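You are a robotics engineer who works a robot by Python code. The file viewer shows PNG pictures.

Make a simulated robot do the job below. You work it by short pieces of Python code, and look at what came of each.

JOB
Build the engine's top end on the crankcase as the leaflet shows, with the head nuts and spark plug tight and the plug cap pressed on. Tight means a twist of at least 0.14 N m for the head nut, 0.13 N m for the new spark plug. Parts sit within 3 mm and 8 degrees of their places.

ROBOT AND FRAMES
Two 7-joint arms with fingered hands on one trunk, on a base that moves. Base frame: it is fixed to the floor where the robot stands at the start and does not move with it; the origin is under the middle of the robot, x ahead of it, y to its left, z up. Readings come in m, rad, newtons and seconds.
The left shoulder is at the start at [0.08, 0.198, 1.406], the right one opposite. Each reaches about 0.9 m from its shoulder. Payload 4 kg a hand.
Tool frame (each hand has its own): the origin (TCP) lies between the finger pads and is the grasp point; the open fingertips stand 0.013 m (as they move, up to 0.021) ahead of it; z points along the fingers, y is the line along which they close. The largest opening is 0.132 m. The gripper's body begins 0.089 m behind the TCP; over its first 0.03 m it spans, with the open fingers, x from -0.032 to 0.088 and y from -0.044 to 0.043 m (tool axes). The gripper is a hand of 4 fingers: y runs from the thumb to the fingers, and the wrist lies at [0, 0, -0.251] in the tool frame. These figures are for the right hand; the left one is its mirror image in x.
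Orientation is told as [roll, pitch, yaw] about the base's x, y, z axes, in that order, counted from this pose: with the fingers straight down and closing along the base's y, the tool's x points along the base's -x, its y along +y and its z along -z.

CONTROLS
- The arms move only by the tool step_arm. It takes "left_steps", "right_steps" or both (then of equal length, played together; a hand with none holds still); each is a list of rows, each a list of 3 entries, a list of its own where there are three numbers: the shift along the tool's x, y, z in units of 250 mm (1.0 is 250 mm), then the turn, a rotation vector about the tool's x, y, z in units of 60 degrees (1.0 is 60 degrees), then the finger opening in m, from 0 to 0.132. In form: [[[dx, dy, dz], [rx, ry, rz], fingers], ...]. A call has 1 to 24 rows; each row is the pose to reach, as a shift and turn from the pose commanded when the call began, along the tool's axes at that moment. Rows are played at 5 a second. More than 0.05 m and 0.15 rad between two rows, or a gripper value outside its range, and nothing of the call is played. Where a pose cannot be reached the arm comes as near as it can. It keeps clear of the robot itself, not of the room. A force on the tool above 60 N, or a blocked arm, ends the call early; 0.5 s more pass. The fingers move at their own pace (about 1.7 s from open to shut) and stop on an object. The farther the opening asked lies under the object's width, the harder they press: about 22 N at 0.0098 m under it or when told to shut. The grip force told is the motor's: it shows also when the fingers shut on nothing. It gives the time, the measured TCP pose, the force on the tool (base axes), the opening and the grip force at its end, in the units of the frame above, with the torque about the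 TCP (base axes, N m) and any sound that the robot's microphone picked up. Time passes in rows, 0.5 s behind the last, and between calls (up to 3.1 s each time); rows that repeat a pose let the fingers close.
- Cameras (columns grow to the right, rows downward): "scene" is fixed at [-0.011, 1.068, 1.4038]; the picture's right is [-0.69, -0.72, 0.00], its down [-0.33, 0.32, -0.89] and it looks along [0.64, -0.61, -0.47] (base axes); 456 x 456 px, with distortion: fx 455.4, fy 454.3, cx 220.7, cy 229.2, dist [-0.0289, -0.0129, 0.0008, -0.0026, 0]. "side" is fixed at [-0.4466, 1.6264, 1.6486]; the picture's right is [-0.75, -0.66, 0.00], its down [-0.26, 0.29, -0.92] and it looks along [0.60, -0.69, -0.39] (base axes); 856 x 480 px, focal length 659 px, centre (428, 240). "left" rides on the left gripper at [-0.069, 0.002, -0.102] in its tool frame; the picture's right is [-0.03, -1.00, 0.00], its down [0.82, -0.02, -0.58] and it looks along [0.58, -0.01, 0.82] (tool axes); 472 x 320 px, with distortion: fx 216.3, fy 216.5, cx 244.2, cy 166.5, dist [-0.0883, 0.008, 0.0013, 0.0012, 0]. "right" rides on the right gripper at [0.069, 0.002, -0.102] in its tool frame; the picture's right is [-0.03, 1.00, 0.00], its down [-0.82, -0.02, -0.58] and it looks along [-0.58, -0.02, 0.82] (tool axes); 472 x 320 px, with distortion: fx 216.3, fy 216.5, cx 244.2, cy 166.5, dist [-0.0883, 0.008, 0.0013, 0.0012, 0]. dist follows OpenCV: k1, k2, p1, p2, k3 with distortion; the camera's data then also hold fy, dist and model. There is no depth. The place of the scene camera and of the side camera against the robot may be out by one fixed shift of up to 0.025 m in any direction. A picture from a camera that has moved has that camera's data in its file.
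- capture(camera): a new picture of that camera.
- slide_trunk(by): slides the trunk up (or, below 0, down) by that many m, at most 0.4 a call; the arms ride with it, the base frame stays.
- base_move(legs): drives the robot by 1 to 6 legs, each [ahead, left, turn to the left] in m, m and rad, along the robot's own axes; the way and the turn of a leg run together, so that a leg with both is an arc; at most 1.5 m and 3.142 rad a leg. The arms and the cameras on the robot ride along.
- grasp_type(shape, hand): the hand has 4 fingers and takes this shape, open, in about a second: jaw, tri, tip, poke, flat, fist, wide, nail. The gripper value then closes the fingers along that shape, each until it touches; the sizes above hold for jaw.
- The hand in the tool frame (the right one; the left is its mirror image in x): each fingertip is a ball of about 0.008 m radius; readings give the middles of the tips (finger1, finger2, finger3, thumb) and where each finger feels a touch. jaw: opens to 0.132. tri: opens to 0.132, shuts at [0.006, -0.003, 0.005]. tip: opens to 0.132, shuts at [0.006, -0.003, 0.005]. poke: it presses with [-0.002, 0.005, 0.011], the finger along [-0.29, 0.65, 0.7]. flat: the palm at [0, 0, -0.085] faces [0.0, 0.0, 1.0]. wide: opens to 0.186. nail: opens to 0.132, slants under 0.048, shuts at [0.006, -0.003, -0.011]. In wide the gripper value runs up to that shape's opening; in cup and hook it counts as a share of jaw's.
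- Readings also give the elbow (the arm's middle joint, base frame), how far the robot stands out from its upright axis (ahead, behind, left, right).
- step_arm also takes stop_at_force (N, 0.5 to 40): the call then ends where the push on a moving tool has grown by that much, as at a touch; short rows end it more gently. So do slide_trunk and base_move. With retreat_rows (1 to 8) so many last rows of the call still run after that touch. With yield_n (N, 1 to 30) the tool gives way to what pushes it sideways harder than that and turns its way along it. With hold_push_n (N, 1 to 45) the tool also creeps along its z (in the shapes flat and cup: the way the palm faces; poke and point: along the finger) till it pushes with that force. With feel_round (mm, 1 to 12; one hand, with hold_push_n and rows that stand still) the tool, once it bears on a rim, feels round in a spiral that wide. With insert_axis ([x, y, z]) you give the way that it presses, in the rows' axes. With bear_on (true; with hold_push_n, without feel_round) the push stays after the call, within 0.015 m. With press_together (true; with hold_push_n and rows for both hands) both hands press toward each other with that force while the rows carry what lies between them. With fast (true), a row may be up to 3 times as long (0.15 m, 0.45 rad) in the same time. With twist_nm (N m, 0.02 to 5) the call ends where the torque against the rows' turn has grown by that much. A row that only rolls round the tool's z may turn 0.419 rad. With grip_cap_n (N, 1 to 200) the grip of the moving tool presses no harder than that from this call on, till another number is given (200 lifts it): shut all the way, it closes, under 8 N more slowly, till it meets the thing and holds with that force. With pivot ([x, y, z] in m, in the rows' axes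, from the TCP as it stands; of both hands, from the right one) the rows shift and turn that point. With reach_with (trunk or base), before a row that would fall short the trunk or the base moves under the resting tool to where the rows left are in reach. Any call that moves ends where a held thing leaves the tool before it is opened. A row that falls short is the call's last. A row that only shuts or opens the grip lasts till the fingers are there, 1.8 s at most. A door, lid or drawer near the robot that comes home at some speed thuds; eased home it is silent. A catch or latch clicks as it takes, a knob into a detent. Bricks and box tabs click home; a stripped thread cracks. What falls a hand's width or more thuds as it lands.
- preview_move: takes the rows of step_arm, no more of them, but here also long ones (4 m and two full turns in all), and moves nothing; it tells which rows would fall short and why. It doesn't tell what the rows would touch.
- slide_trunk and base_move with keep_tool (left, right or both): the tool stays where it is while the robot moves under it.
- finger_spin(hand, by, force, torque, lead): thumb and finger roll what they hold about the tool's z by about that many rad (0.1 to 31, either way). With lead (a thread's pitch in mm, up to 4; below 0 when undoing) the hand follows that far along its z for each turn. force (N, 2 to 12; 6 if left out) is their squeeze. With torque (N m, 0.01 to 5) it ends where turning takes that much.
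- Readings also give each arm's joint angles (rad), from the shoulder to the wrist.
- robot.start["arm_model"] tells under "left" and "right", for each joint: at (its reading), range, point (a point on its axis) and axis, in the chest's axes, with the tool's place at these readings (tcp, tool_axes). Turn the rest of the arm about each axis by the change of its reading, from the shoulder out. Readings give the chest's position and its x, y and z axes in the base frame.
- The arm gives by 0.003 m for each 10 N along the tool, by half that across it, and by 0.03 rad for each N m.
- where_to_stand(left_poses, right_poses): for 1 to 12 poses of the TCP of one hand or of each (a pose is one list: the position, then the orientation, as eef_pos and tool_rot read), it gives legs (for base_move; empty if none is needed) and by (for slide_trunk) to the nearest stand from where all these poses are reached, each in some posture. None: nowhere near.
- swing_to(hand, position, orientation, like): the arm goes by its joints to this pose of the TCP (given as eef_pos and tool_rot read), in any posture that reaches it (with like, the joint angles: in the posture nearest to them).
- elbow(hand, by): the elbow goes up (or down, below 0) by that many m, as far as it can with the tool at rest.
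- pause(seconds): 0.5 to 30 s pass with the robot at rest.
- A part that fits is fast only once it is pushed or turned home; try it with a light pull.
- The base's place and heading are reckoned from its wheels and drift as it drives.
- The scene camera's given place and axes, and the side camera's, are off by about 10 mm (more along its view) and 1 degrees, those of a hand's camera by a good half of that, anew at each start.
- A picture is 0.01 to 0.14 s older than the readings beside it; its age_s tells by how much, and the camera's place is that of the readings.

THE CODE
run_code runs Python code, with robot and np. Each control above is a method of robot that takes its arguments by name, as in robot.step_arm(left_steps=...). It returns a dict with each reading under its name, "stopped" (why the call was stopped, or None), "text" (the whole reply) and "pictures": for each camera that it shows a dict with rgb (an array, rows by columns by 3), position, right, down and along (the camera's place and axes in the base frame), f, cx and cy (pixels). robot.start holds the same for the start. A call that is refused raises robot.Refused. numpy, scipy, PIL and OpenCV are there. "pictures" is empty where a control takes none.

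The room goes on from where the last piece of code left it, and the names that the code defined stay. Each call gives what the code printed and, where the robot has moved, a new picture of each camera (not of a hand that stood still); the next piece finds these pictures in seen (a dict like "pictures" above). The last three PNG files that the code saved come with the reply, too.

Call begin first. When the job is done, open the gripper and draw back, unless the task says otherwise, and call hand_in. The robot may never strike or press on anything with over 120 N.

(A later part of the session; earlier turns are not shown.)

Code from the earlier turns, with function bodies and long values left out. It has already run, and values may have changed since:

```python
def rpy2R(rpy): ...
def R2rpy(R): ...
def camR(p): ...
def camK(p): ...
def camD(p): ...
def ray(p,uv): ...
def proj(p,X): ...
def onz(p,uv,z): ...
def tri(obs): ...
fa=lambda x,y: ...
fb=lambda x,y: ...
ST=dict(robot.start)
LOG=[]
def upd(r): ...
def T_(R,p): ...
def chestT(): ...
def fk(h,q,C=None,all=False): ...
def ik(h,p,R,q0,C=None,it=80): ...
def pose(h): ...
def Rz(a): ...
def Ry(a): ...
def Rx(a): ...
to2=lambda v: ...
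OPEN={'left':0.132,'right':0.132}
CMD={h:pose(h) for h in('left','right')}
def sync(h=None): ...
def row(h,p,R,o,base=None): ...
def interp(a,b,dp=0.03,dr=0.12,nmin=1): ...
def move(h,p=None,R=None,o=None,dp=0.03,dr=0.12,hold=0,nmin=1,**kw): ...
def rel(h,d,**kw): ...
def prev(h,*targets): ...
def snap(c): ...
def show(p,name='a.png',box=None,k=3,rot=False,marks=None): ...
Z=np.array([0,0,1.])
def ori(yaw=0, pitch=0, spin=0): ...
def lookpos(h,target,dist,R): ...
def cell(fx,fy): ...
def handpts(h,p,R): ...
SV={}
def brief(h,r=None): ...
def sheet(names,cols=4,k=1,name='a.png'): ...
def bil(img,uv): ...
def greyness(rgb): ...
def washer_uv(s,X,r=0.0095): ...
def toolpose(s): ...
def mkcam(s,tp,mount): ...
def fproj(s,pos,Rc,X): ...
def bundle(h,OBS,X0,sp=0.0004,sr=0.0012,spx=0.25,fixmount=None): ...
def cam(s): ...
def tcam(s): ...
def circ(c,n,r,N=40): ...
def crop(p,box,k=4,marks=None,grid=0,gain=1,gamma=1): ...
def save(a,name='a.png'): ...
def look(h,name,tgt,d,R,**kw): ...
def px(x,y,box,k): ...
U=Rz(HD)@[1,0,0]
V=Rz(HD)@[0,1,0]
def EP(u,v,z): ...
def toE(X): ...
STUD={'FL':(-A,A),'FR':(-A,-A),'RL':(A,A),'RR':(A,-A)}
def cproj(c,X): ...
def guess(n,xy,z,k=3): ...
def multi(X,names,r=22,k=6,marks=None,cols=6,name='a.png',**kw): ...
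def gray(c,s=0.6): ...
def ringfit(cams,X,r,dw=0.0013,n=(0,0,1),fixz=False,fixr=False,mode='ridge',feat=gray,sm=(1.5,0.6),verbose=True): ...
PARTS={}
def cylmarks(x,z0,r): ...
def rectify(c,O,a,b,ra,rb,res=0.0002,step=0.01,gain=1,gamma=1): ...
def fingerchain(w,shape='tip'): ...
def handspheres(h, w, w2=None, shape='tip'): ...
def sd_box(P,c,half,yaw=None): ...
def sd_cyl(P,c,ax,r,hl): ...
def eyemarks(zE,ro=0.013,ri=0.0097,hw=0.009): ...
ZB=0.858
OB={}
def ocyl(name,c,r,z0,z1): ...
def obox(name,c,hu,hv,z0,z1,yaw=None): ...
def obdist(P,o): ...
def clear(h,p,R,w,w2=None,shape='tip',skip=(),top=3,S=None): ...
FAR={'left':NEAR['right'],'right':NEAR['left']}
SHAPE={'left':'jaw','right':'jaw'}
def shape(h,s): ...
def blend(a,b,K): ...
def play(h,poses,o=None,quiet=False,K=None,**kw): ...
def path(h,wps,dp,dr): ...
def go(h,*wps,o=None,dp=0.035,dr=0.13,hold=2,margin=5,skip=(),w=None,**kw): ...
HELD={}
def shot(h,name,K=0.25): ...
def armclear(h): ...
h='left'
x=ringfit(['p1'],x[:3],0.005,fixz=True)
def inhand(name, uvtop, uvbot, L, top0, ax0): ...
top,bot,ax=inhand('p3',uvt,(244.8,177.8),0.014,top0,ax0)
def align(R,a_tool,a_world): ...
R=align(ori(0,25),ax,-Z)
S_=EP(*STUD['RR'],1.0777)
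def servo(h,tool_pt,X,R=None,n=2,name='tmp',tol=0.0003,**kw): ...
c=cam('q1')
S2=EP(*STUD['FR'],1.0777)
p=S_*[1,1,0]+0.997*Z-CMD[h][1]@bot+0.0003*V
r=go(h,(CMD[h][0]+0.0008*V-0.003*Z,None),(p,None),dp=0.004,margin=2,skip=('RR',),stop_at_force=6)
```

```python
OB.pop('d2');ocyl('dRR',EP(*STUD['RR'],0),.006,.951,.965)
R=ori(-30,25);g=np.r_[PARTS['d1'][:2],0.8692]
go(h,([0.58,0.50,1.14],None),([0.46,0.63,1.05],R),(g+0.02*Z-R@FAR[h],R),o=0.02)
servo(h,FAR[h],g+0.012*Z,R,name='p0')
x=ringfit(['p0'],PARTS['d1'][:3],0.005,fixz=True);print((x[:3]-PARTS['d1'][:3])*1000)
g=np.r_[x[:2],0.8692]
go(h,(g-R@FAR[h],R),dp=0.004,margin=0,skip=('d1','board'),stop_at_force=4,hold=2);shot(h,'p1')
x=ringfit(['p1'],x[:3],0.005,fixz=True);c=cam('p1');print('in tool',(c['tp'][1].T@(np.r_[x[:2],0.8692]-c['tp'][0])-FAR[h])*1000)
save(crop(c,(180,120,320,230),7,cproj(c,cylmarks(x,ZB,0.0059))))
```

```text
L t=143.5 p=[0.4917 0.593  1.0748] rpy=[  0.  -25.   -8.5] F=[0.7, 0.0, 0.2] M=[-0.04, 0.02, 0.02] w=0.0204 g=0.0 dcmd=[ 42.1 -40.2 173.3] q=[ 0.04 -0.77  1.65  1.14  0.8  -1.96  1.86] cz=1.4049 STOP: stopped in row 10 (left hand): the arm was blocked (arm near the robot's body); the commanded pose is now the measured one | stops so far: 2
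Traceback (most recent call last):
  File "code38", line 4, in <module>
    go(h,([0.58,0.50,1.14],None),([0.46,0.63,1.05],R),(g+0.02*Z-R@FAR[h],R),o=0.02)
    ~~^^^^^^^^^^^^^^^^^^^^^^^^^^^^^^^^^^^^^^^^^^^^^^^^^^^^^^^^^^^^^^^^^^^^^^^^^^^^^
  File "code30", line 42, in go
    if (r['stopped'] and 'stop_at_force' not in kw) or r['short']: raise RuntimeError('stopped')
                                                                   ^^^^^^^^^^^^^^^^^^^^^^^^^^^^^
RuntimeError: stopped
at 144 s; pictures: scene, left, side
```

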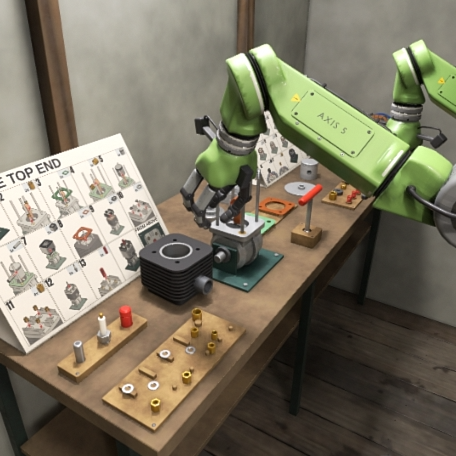

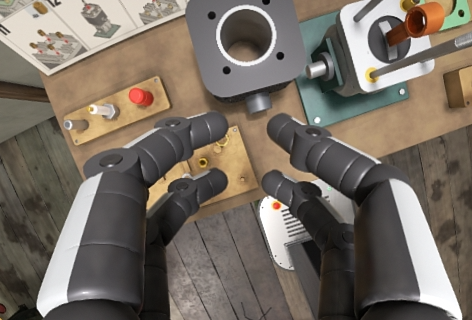

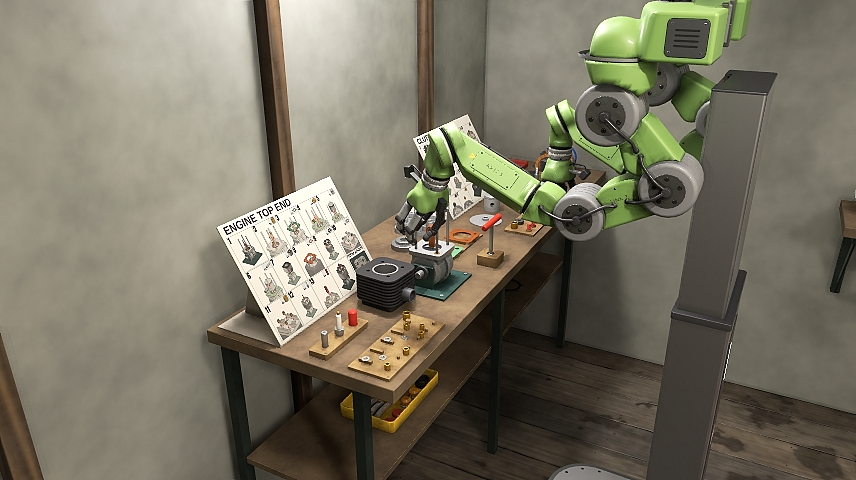

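```python
def predict(h,ps):
    q=np.array(ST[h+'_joint angles']);Q=[];C=chestT();es=[]
    for p,R in ps: q,e=ik(h,p,R,q,C,it=30);Q.append(q);es.append(e)
    return np.array(Q),max(es)
def go(h,*wps,o=None,dp=0.03,dr=0.12,hold=2,margin=5,skip=(),w=None,j2=-0.62,**kw):
    ps=path(h,wps,dp,dr)
    if margin is not None:
        S=np.r_[handspheres(h,w or ST[h+'_gripper_width'],None,SHAPE[h]),handspheres(h,OPEN[h] if o is None else o,None,SHAPE[h])]
        if HELD.get(h) is not None:S=np.r_[S,HELD[h]]
        for p,R in path(h,wps,0.012,0.06):
            c=clear(h,p,R,None,S=S,skip=skip,top=1)[0]
            if c[0]<margin: raise RuntimeError(f'path clearance {c} at {p}')
    if len(ps)>2:
        Q,e=predict(h,ps);q0=ST[h+'_joint angles'][1]
        if Q[:,1].min()<min(j2,q0-0.02): raise RuntimeError(f'J2 would go to {Q[:,1].round(2)}')
        if not kw.get('quiet') and np.linalg.norm(ps[-1][0]-CMD[h][0])>0.1:print('  pred q',Q[-1].round(2),'err',round(e,4))
        k=max(1,int(np.ceil(len(ps)/23))); pv=ps[k-1::k]+([ps[-1]] if len(ps)%k else [])
        r=robot.preview_move(**{h+'_steps':[row(h,p,R,OPEN[h]) for p,R in pv]})
        if h+' hand would fall short' in r: raise RuntimeError(r['text'].split('\n')[0])
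    r=play(h,ps+[ps[-1]]*hold,o,**kw)
    if (r['stopped'] and 'stop_at_force' not in kw) or r['short']: raise RuntimeError('stopped')
    return r
print(LOG[-1])
go(h,([0.51,0.63,1.0],R))
r=upd(robot.slide_trunk(by=0.02));sync();print(ST['chest position'],ST['trunk travel left (down, up)'])
print(predict(h,path(h,[(g+0.02*Z-R@FAR[h],R)],.03,.1))[0].round(2))
```

```text
time: 143.5
left_eef_pos: [0.4917, 0.593, 1.0748]
left_tool_rot: [0.0, -0.437, -0.148]
left_force: [0.7, 0.0, 0.2]
left_wrist_torque: [-0.04, 0.02, 0.02]
left_gripper_width: 0.0204
left_grip_force: 0.0
left_shape: tip
left_fingertips: [[-0.018, 0.0179, 0.0049], [0.0176, 0.018, 0.0048], [0.0176, -0.0183, 0.0047], [-0.0179, -0.0185, 0.0059]]
left_joint angles: [0.04, -0.768, 1.646, 1.136, 0.799, -1.96, 1.862]
left_elbow: [0.1042, 0.5424, 1.2066]
right_eef_pos: [0.3746, 0.1663, 1.0338]
right_tool_rot: [0.0, -0.001, -0.041]
right_force: [-0.7, -0.2, 0.4]
right_wrist_torque: [0.0, 0.0, 0.0]
right_gripper_width: 0.1319
right_grip_force: 0.0
right_shape: jaw
right_fingertips: [[0.0177, 0.0734, 0.0049], [-0.0171, 0.0735, 0.0054], [-0.0179, -0.0739, 0.0052], [0.0181, -0.0742, 0.004]]
right_joint angles: [0.096, -1.131, 1.452, 1.696, 1.988, 2.704, 0.562]
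right_elbow: [0.0836, 0.1396, 1.1829]
left joints allow a turn about the tool's z of: [5.411, -1.047]
trunk travel left (down, up): [-0.815, 0.025]
robot x, y, heading: [0.0274, 0.3241, 0.197]
stands out: [0.545, 0.275, 0.275, 0.307]
chest position: [0.0293, 0.3225, 1.4049]
chest axes: [[0.9803, 0.1976, -0.0012], [-0.1976, 0.9803, 0.0005], [0.0013, -0.0002, 1.0]]
stops so far: 2
stopped in row 10 (left hand): the arm was blocked (arm near the robot's body); the commanded pose is now the measured one
L t=145.5 p=[0.5091 0.6297 0.9987] rpy=[  0.3 -25.1 -17.1] F=[0.16, 0.05, -0.14] M=[-0.01, -0.01, 0.0] w=0.0204 g=0.0 dcmd=[-0.9 -0.3 -1.3] q=[ 0.16 -0.58  1.42  1.    0.82 -1.79  1.49] cz=1.4051 | stops so far: 2
[0.0301, 0.3235, 1.4183] [-0.835, 0.005]
[[ 0.18 -0.59  1.34  1.08  0.82 -1.78  1.47]
 [ 0.19 -0.62  1.29  1.1   0.8  -1.72  1.42]
 [ 0.21 -0.65  1.24  1.12  0.78 -1.66  1.36]
 [ 0.23 -0.66  1.2   1.13  0.77 -1.6   1.3 ]
 [ 0.24 -0.67  1.15  1.14  0.75 -1.53  1.24]]
at 147 s; pictures: scene, right, left, side
```

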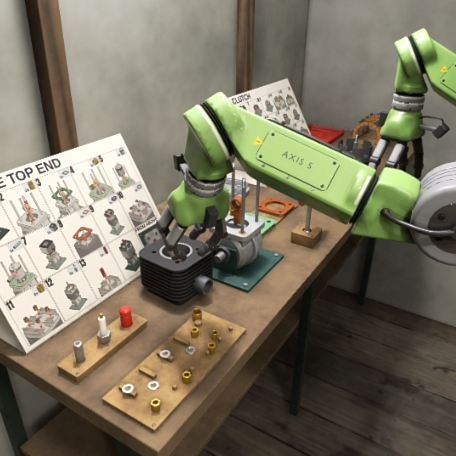

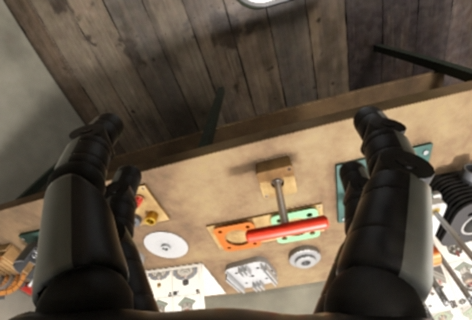

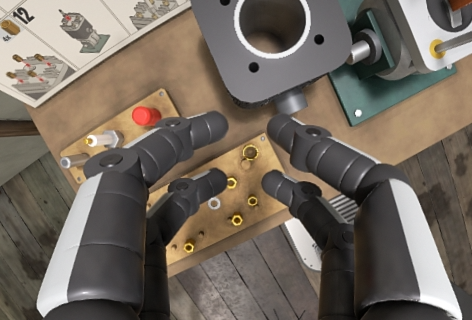

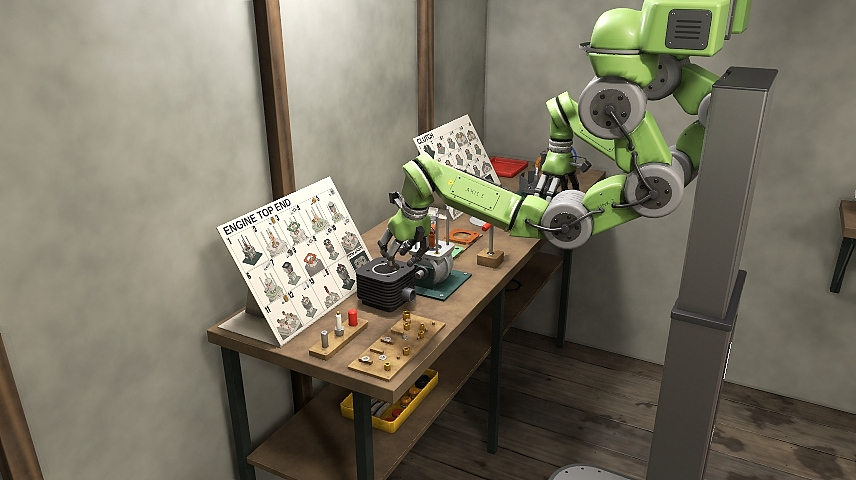

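```python
print(ST['left_joint angles'],ST['left_elbow'])
r=upd(robot.elbow(hand='left',by=-0.025));brief(h,r);print(ST['left_elbow'])
print(predict(h,path(h,[(g+0.02*Z-R@FAR[h],R)],.03,.1))[0].round(2))
```

```text
[0.164, -0.553, 1.381, 1.047, 0.841, -1.84, 1.525] [0.1238, 0.5537, 1.188]
L t=147.5 p=[0.51   0.6294 1.0185] rpy=[  0.3 -25.2 -17.1] F=[1.0, -0.3, 0.8] M=[-0.01, 0.0, 0.01] w=0.0204 g=0.0 dcmd=[ 0.8 -0.1  0.3] q=[ 0.16 -0.47  1.23  1.21  0.9  -1.96  1.61] cz=1.4104 | stops so far: 2
[0.1307, 0.554, 1.1656]
[[ 0.18 -0.5   1.17  1.24  0.87 -1.9   1.55]
 [ 0.19 -0.53  1.13  1.26  0.85 -1.83  1.49]
 [ 0.21 -0.56  1.08  1.28  0.83 -1.77  1.43]
 [ 0.23 -0.58  1.03  1.3   0.81 -1.7   1.37]
 [ 0.24 -0.59  0.98  1.3   0.79 -1.63  1.31]]
at 148 s; pictures: scene, side
```

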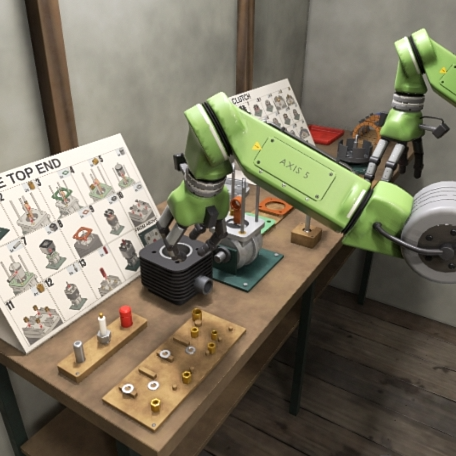

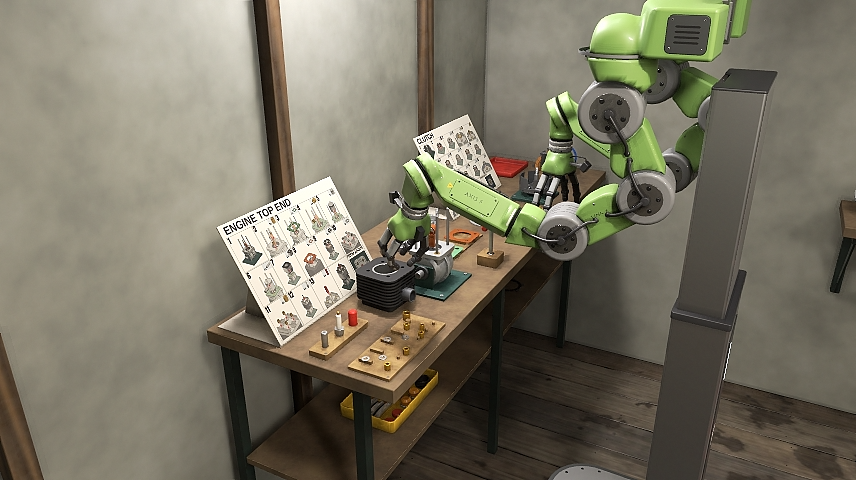

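```python
go(h,([0.47,0.63,0.96],R),(g+0.02*Z-R@FAR[h],R),o=0.02)
servo(h,FAR[h],g+0.012*Z,R,name='p0')
x=ringfit(['p0'],PARTS['d1'][:3],0.005,fixz=True);print((x[:3]-PARTS['d1'][:3])*1000)
g=np.r_[x[:2],0.8692]
go(h,(g-R@FAR[h],R),dp=0.004,margin=0,skip=('d1','board'),stop_at_force=4,hold=2);shot(h,'p1')
x=ringfit(['p1'],x[:3],0.005,fixz=True);c=cam('p1');print('in tool',(c['tp'][1].T@(np.r_[x[:2],0.8692]-c['tp'][0])-FAR[h])*1000)
save(crop(c,(180,120,320,230),7,cproj(c,cylmarks(x,ZB,0.0059))))
```

```text
pred q [ 0.24 -0.59  0.98  1.3   0.79 -1.63  1.31] err 0.0
L t=149.2 p=[0.4478 0.6337 0.903 ] rpy=[ -0.1 -24.9 -17.2] F=[0.34, -0.13, -0.32] M=[0.01, -0.03, -0.02] w=0.0204 g=0.1 dcmd=[-1.8  0.5  1.5] q=[ 0.25 -0.61  1.    1.29  0.78 -1.63  1.3 ] cz=1.4105 | stops so far: 2
servo err est [ 0.1 -0.  -0.2] meas [ 0.2 -0.  -0.5] F [0.1, 0.6, 0.0]
[0.4351 0.6366 0.8722 0.005 ] [77.]
[-0.9847 -0.6621  0.    ]
L t=151.1 p=[0.4489 0.6337 0.8819] rpy=[ -0.1 -24.9 -17.2] F=[0.11, 0.17, -0.2] M=[0.02, 0.0, 0.01] w=0.0204 g=0.1 dcmd=[0.3 1.2 0.4] q=[ 0.24 -0.58  0.95  1.26  0.76 -1.56  1.26] cz=1.4105 | stops so far: 2
[0.4354 0.6377 0.8722 0.0051] [80.]
in tool [0.2136 0.5665 0.379 ]
at 151 s; pictures: scene, left, side, a.png
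```

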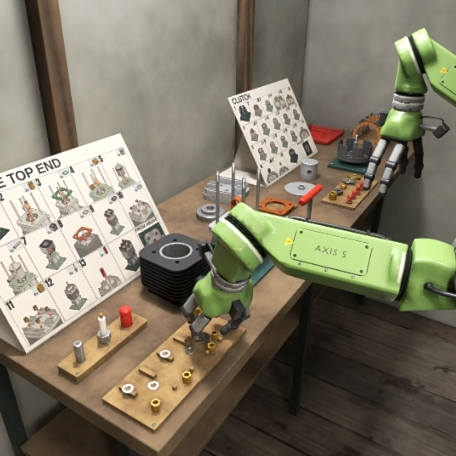

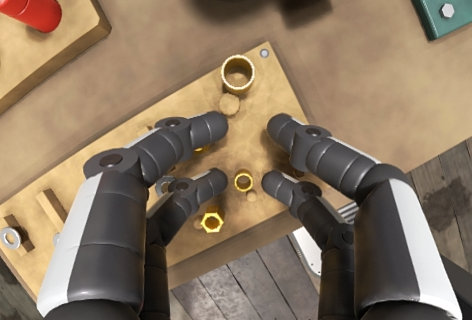

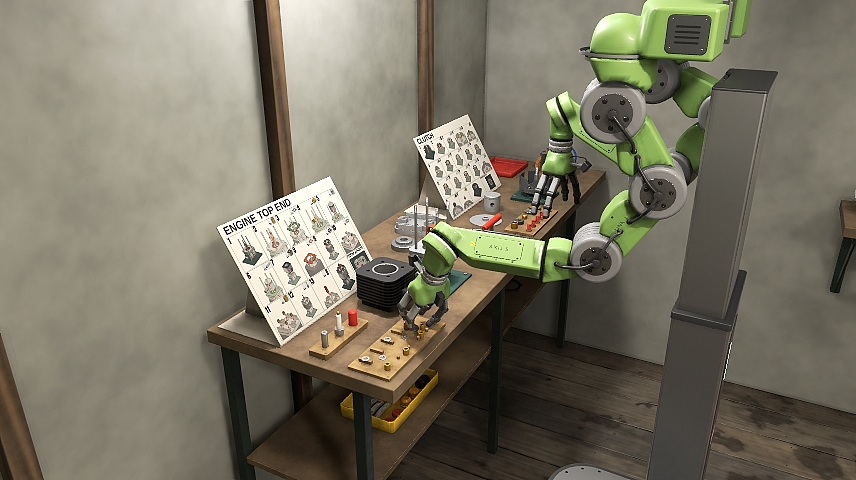

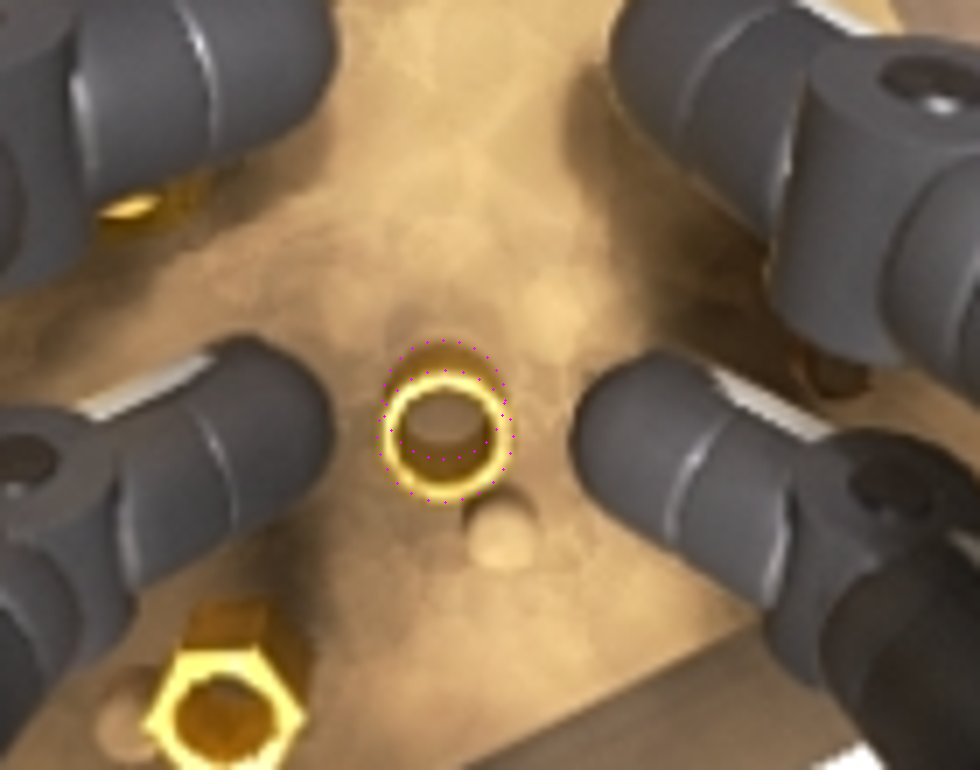

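```python
go(h,(CMD[h][0]+CMD[h][1]@[0,0.0005,0.0002],None),margin=None,hold=1,quiet=True)
play(h,[CMD[h]]*3,0.014,quiet=True);play(h,[CMD[h]]*6,0.008);shot(h,'p2');print(ST['left_fingertips'])
go(h,(CMD[h][0]+0.03*Z,None),dp=0.008,margin=None);shot(h,'p3')
c=cam('p2');ax0=c['tp'][1].T@-Z;top0=c['tp'][1].T@(x[:3]-c['tp'][0])
xt=ringfit([tcam('p3')],top0,0.005,n=ax0,fixz=True,fixr=True);uvt=cproj(tcam('p3'),xt[:3])[0];print(uvt,cproj(tcam('p3'),xt[:3]+0.014*ax0))
mk=np.r_[cproj(tcam('p3'),circ(xt[:3]+0.014*ax0,ax0,0.0058)),cproj(tcam('p3'),circ(xt[:3]+0.014*ax0,ax0,0.0043))]
save(np.hstack([crop(SV[n],(225,160,265,200),20,mk) for n in('p2','p3')]))
```

```text
L t=154.4 p=[0.4495 0.6331 0.8821] rpy=[  0.1 -24.9 -17.2] F=[-0.04, -0.18, 0.33] M=[0.0, 0.05, -0.01] w=0.0079 g=0.1 dcmd=[ 0.6 -0.4  0.3] q=[ 0.24 -0.58  0.95  1.26  0.76 -1.56  1.26] cz=1.4105 | left_touch: [None, [0.0198, 0.0074, 0.0093], [0.021, -0.0097, 0.0115], None] | stops so far: 2
[[-0.0181, 0.0112, 0.0046], [0.0183, 0.0132, 0.006], [0.018, -0.0134, 0.006], [-0.018, -0.0105, 0.0049]]
L t=155.8 p=[0.4487 0.6326 0.9127] rpy=[  0.1 -24.9 -17.2] F=[-0.42, 0.27, -0.2] M=[-0.05, -0.06, 0.02] w=0.0083 g=0.1 dcmd=[-0.3 -0.9  0.6] q=[ 0.24 -0.62  1.03  1.3   0.79 -1.66  1.32] cz=1.4105 | left_touch: [None, [0.0179, 0.0059, 0.0053], [0.0176, -0.006, 0.0051], None] | stops so far: 2
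[ 0.017  -0.0002  0.003   0.005 ] [78.]
[244.3787 181.9281] [[244.0372 176.7708]]
at 156 s; pictures: scene, left, side, a.png
```

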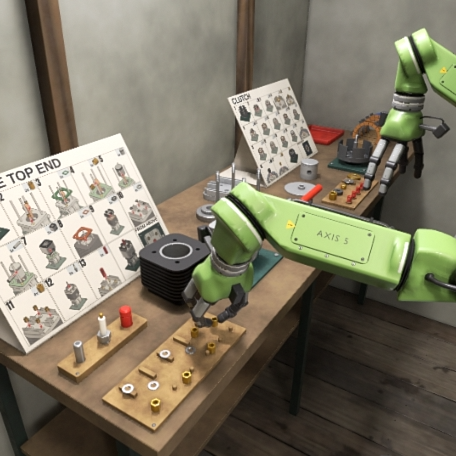

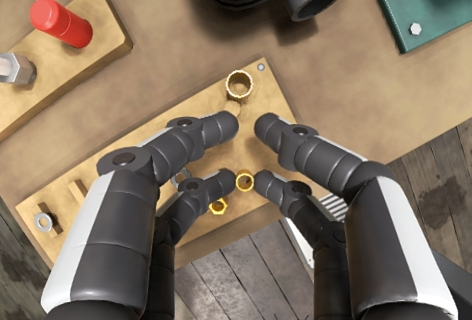

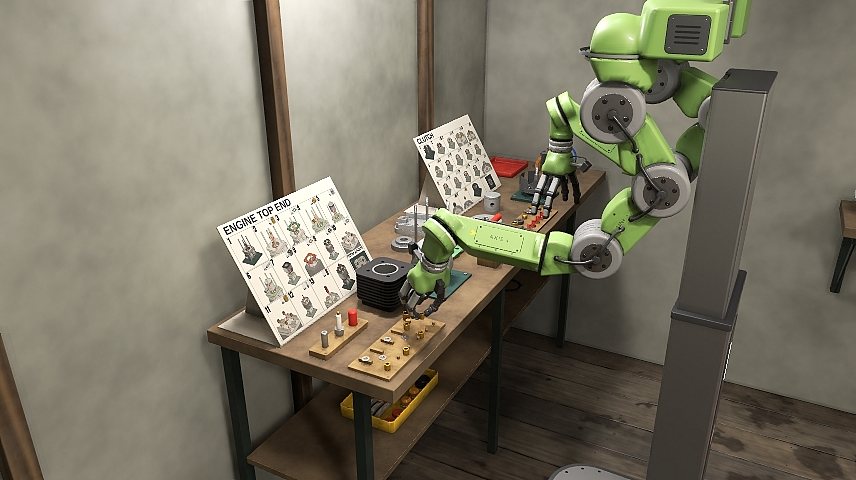

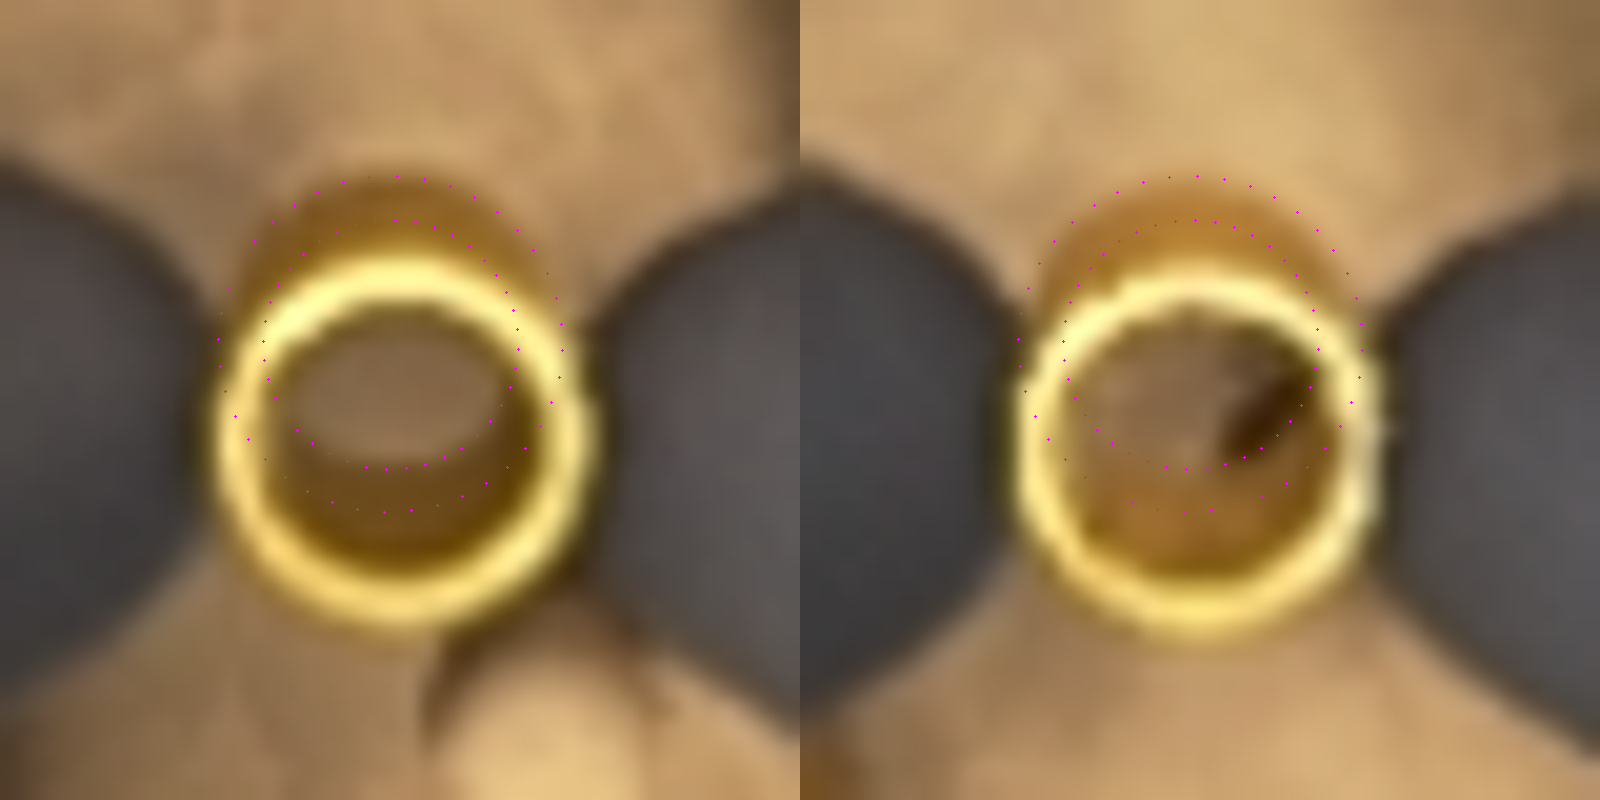

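```python
play(h,[CMD[h]]*5,0.004,grip_cap_n=7);shot(h,'p3');print(ST['left_fingertips'])
xt=ringfit([tcam('p3')],top0,0.005,n=ax0,fixz=True,fixr=True);uvt=cproj(tcam('p3'),xt[:3])[0];print(uvt,cproj(tcam('p3'),xt[:3]+0.014*ax0))
top=xt[:3];ax=ax0;bot=top+0.014*ax
OB.pop('d1')
R=align(ori(-45,25),ax,-Z);S_=EP(*STUD['FL'],1.0777)
go(h,([0.51,0.62,1.0],ori(-35,25)),([0.55,0.55,1.12],R),(S_+0.03*Z-R@bot,R),(S_+0.012*Z-R@bot,R),hold=3)
servo(h,bot,S_+0.004*Z,R,n=3,name='q1');print(armclear(h))
c=cam('q1')
save(crop(c,(205,140,285,220),12,np.r_[cproj(c,circ(S_,Z,0.0032,16)),cproj(c,circ(S_-0.1267*Z,Z,0.008,16)),cproj(tcam('q1'),circ(bot,ax,0.0043,30)),cproj(tcam('q1'),circ(top,ax,0.005,30))]))
```

```text
L t=157.2 p=[0.4485 0.6325 0.9126] rpy=[ -0.1 -24.9 -17.2] F=[0.21, 0.05, -0.13] M=[0.01, 0.0, -0.01] w=0.0075 g=7.1 dcmd=[-0.6 -0.8  0.6] q=[ 0.24 -0.62  1.03  1.3   0.79 -1.66  1.32] cz=1.4105 | left_touch: [None, [0.0188, 0.005, 0.0049], [0.0177, -0.0044, 0.0056], None] | stops so far: 2
[[-0.0179, 0.0053, 0.0024], [0.0183, 0.0114, 0.0053], [0.018, -0.0115, 0.0051], [-0.0184, -0.0058, 0.0027]]
[ 0.0176 -0.0002  0.003   0.005 ] [55.]
[244.4052 182.6443] [[244.0619 177.4313]]
  pred q [-0.29 -0.23  1.39  0.96  0.93 -2.14  1.91] err 0.0
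L t=161.4 p=[0.5639 0.4379 1.1134] rpy=[ -0.1 -25.2 -32. ] F=[-0.09, 0.12, 0.02] M=[0.01, -0.05, -0.03] w=0.0076 g=6.7 dcmd=[-0.9  0.3 -0.4] q=[-0.29 -0.25  1.4   0.97  0.94 -2.14  1.91] cz=1.4093 | left_touch: [None, [0.018, 0.0061, 0.0052], [0.0176, -0.0053, 0.0054], None] | stops so far: 2
servo err est [ 0.1 -0.  -0.2] meas [ 0.2 -0.  -0.4] F [-0.5, 0.1, 0.6]
[(213, 'FL'), (235, 'FR')]
at 163 s; pictures: scene, left, side, a.png
```

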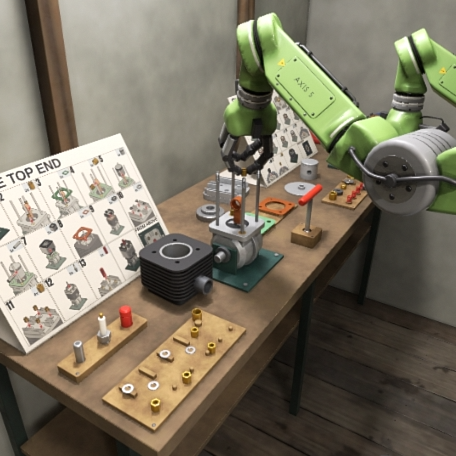

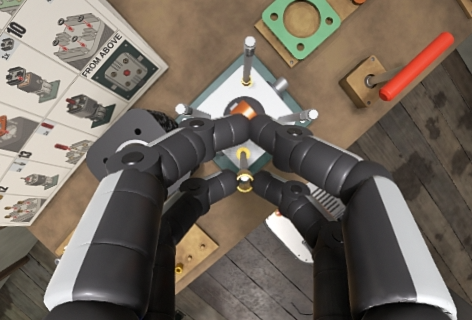

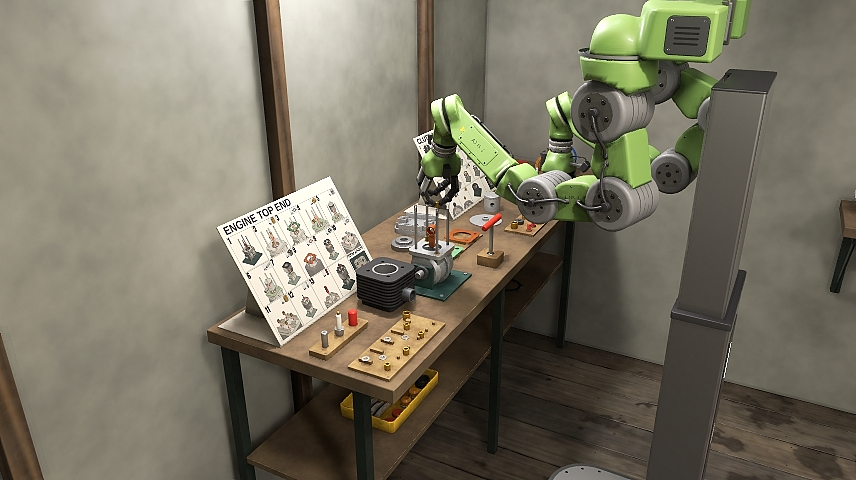

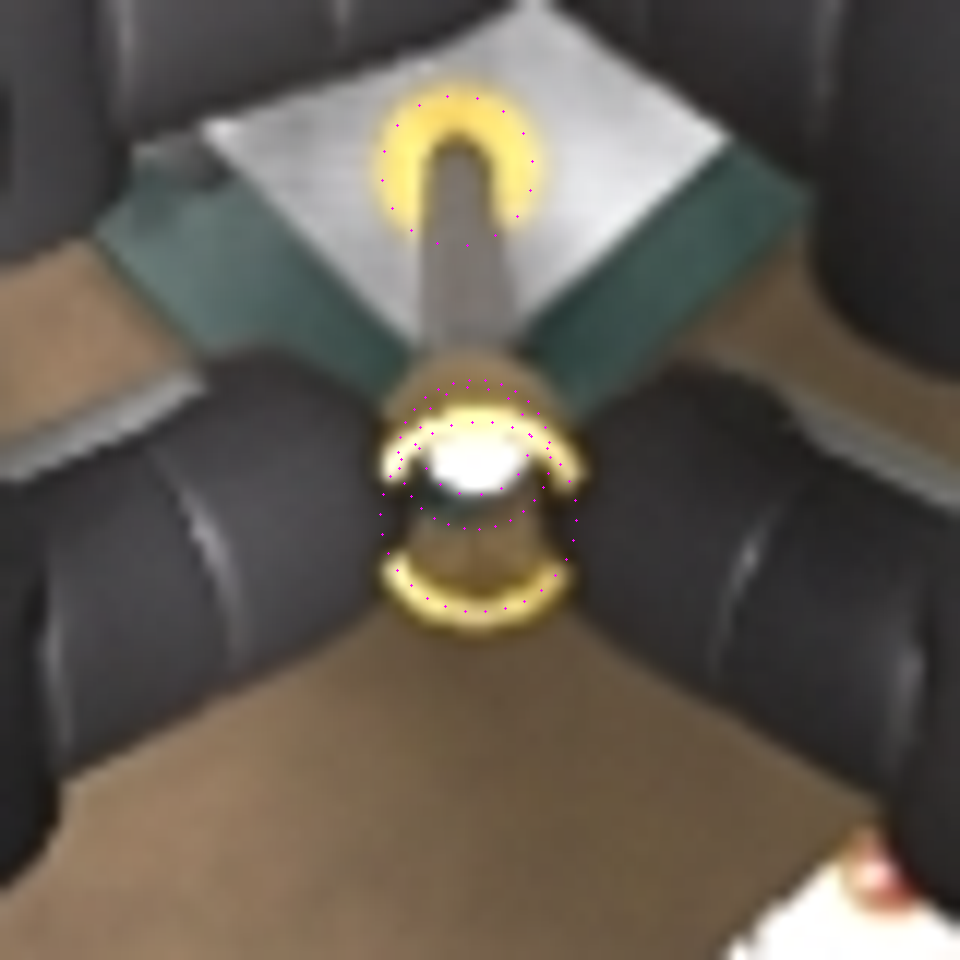

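```python
r=go(h,(CMD[h][0]-0.02*Z,None),dp=0.002,margin=None,stop_at_force=3);shot(h,'q2')
assert not r['stopped']
p=S_*[1,1,0]+0.997*Z-CMD[h][1]@bot
r=go(h,(p,None),dp=0.004,margin=2,skip=('FL',),stop_at_force=5);shot(h,'q3')
assert not r['stopped']
play(h,[CMD[h]]*4,0.018);shot(h,'q4')
go(h,(CMD[h][0]+0.115*Z,None),dp=0.012,margin=0,skip=('FL',),stop_at_force=6);shot(h,'q5')
save(np.hstack([crop(SV[n],(205,120,285,240),6) for n in('q2','q3','q4','q5')]))
```

```text
L t=165.4 p=[0.5657 0.4376 1.0868] rpy=[  0.1 -24.5 -32. ] F=[-1.57, 1.02, 0.75] M=[0.0, 0.01, 0.0] w=0.0076 g=7.5 dcmd=[0.7 0.1 1.2] q=[-0.3  -0.25  1.34  0.97  0.88 -2.07  1.87] cz=1.4093 | left_touch: [None, [0.0173, 0.0046, 0.0046], [0.0181, -0.0051, 0.0049], None] | stops so far: 2
L t=169.4 p=[0.5655 0.4372 1.0204] rpy=[  0.1 -24.5 -31.9] F=[-0.07, -0.2, -0.12] M=[-0.02, -0.04, -0.03] w=0.0076 g=7.0 dcmd=[ 0.6 -0.3 -0.6] q=[-0.29 -0.27  1.2   1.    0.78 -1.87  1.74] cz=1.4093 | left_touch: [None, [0.0181, 0.005, 0.0043], [0.0179, -0.005, 0.0048], None] | stops so far: 2
L t=170.8 p=[0.5655 0.4372 1.0205] rpy=[  0.1 -24.5 -31.9] F=[0.05, -0.1, 0.19] M=[0.0, 0.01, 0.03] w=0.018 g=0.2 dcmd=[ 0.5 -0.1 -0.3] q=[-0.29 -0.27  1.2   1.    0.78 -1.87  1.74] cz=1.4093 | stops so far: 2
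  pred q [-0.29 -0.21  1.46  0.9   0.97 -2.2   1.95] err 0.0002
L t=176.0 p=[0.565  0.4371 1.1361] rpy=[  0.1 -24.5 -31.9] F=[-0.35, 0.04, -0.17] M=[0.03, 0.0, 0.02] w=0.018 g=0.1 dcmd=[ 0.2 -0.2  0.2] q=[-0.3  -0.22  1.47  0.91  0.97 -2.21  1.96] cz=1.4072 | stops so far: 2
at 176 s; pictures: scene, left, side, a.png
```

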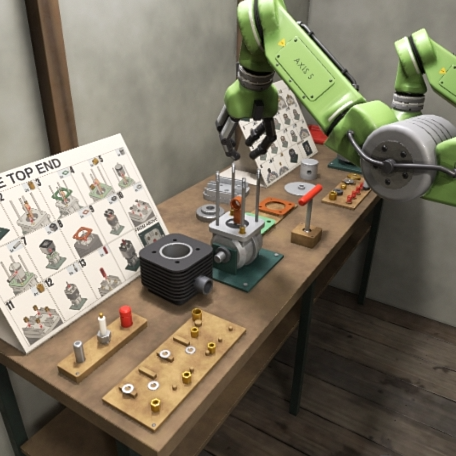

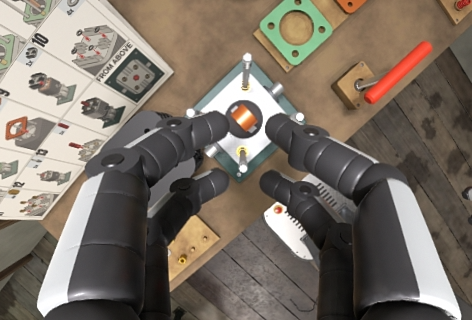

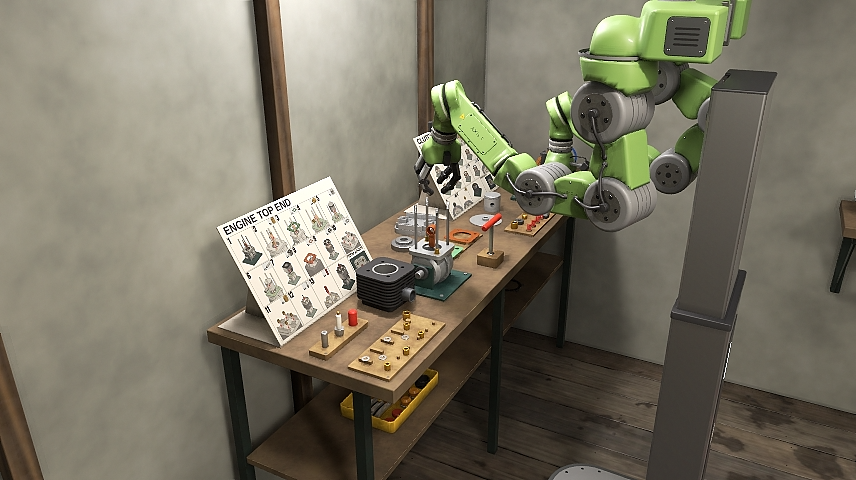

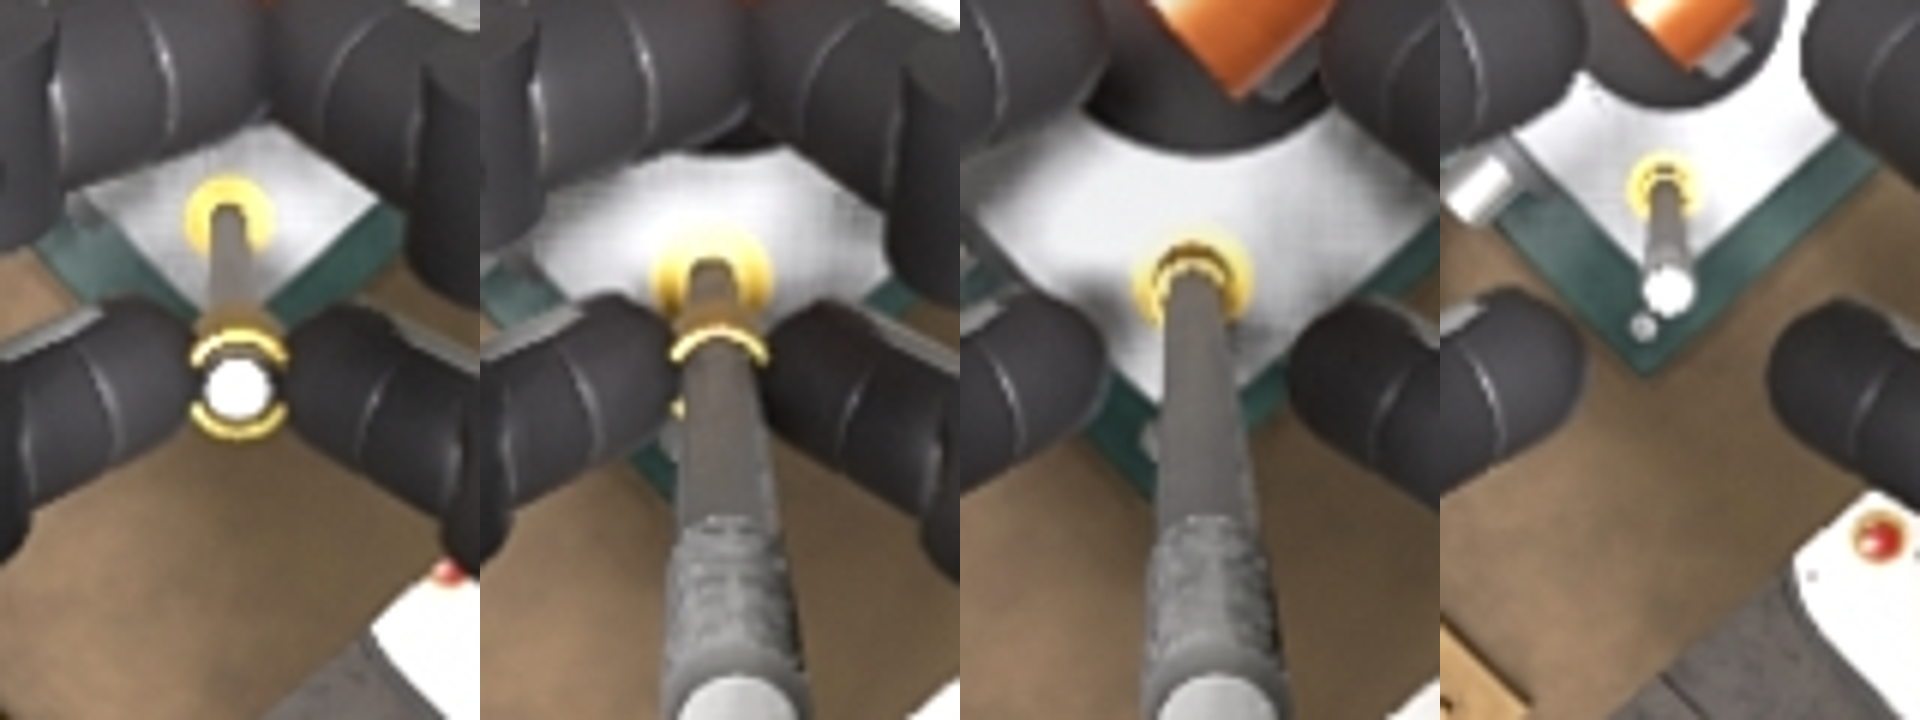

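```python
ocyl('dFL',EP(*STUD['FL'],0),.006,.951,.965)
R=ori(-55,80);p=lookpos(h,EP(0,0,0.985),0.21,R)
go(h,(CMD[h][0]+[-0.02,0.03,0.0],ori(-50,50)),(p,R),o=0.06,hold=3,grip_cap_n=200);shot(h,'e4');print(armclear(h))
mk=eyemarks(1.001,0.0135)
for s in('FL','RR'):
    for z in(0.951,0.958,0.965):mk=np.r_[mk,circ(EP(*STUD[s],z),Z,0.0058,20)]
save(crop(cam('e4'),(180,110,320,250),10,cproj(cam('e4'),mk)))
```

```text
Traceback (most recent call last):
  File "code45", line 4, in <module>
    go(h,(CMD[h][0]+[-0.02,0.03,0.0],ori(-50,50)),(p,R),o=0.06,hold=3,grip_cap_n=200);shot(h,'e4');print(armclear(h))
    ~~^^^^^^^^^^^^^^^^^^^^^^^^^^^^^^^^^^^^^^^^^^^^^^^^^^^^^^^^^^^^^^^^^^^^^^^^^^^^^^^
  File "code39", line 13, in go
    if c[0]<margin: raise RuntimeError(f'path clearance {c} at {p}')
                    ^^^^^^^^^^^^^^^^^^^^^^^^^^^^^^^^^^^^^^^^^^^^^^^^
RuntimeError: path clearance (0.5, 'FL') at [0.5459 0.4635 1.0679]
at 176 s; pictures: none, as the robot has not moved
```

```python
R=ori(-55,80);p=lookpos(h,EP(0,0,0.985),0.225,R);print(p,toE(p))
go(h,([0.53,0.49,1.12],ori(-50,55)),(p,R),o=0.06,hold=3,grip_cap_n=200);shot(h,'e4');print(armclear(h))
mk=eyemarks(1.001,0.0135)
for s in('FL','RR'):
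    for z in(0.951,0.958,0.965):mk=np.r_[mk,circ(EP(*STUD[s],z),Z,0.0058,20)]
save(crop(cam('e4'),(180,110,320,250),10,cproj(cam('e4'),mk)))
```

```text
[0.5386 0.4697 1.0591] [-0.039   0.0581  1.0591]
Traceback (most recent call last):
  File "code46", line 3, in <module>
    go(h,([0.53,0.49,1.12],ori(-50,55)),(p,R),o=0.06,hold=3,grip_cap_n=200);shot(h,'e4');print(armclear(h))
    ~~^^^^^^^^^^^^^^^^^^^^^^^^^^^^^^^^^^^^^^^^^^^^^^^^^^^^^^^^^^^^^^^^^^^^^
  File "code39", line 16, in go
    if Q[:,1].min()<min(j2,q0-0.02): raise RuntimeError(f'J2 would go to {Q[:,1].round(2)}')
                                     ^^^^^^^^^^^^^^^^^^^^^^^^^^^^^^^^^^^^^^^^^^^^^^^^^^^^^^^
RuntimeError: J2 would go to [-0.34 -0.45 -0.54 -0.6  -0.64 -0.64 -0.62 -0.58 -0.53]
at 176 s; pictures: none, as the robot has not moved
```

```python
R=ori(-65,80);p=lookpos(h,EP(0,0,0.985),0.225,R);print(p,toE(p))
go(h,([0.57,0.50,1.12],ori(-62,50)),(p,R),o=0.06,hold=3,grip_cap_n=200);shot(h,'e4');print(armclear(h))
mk=eyemarks(1.001,0.0135)
for s in('FL','RR'):
    for z in(0.951,0.958,0.965):mk=np.r_[mk,circ(EP(*STUD[s],z),Z,0.0058,20)]
save(crop(cam('e4'),(180,110,320,250),10,cproj(cam('e4'),mk)))
```

```text
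[0.5476 0.4778 1.0591] [-0.0283  0.0639  1.0591]
L t=178.8 p=[0.5487 0.4787 1.0581] rpy=[  1.1 -80.2 -53.3] F=[0.18, -0.01, -0.07] M=[-0.01, -0.02, -0.02] w=0.0595 g=0.0 dcmd=[ 1.1  0.9 -1. ] q=[ 0.21 -0.39  0.91  1.1   1.85 -1.59  0.56] cz=1.4085 | stops so far: 2
[(167, 'cyl'), (177, 'n3')]
at 179 s; pictures: scene, left, side, a.png
```

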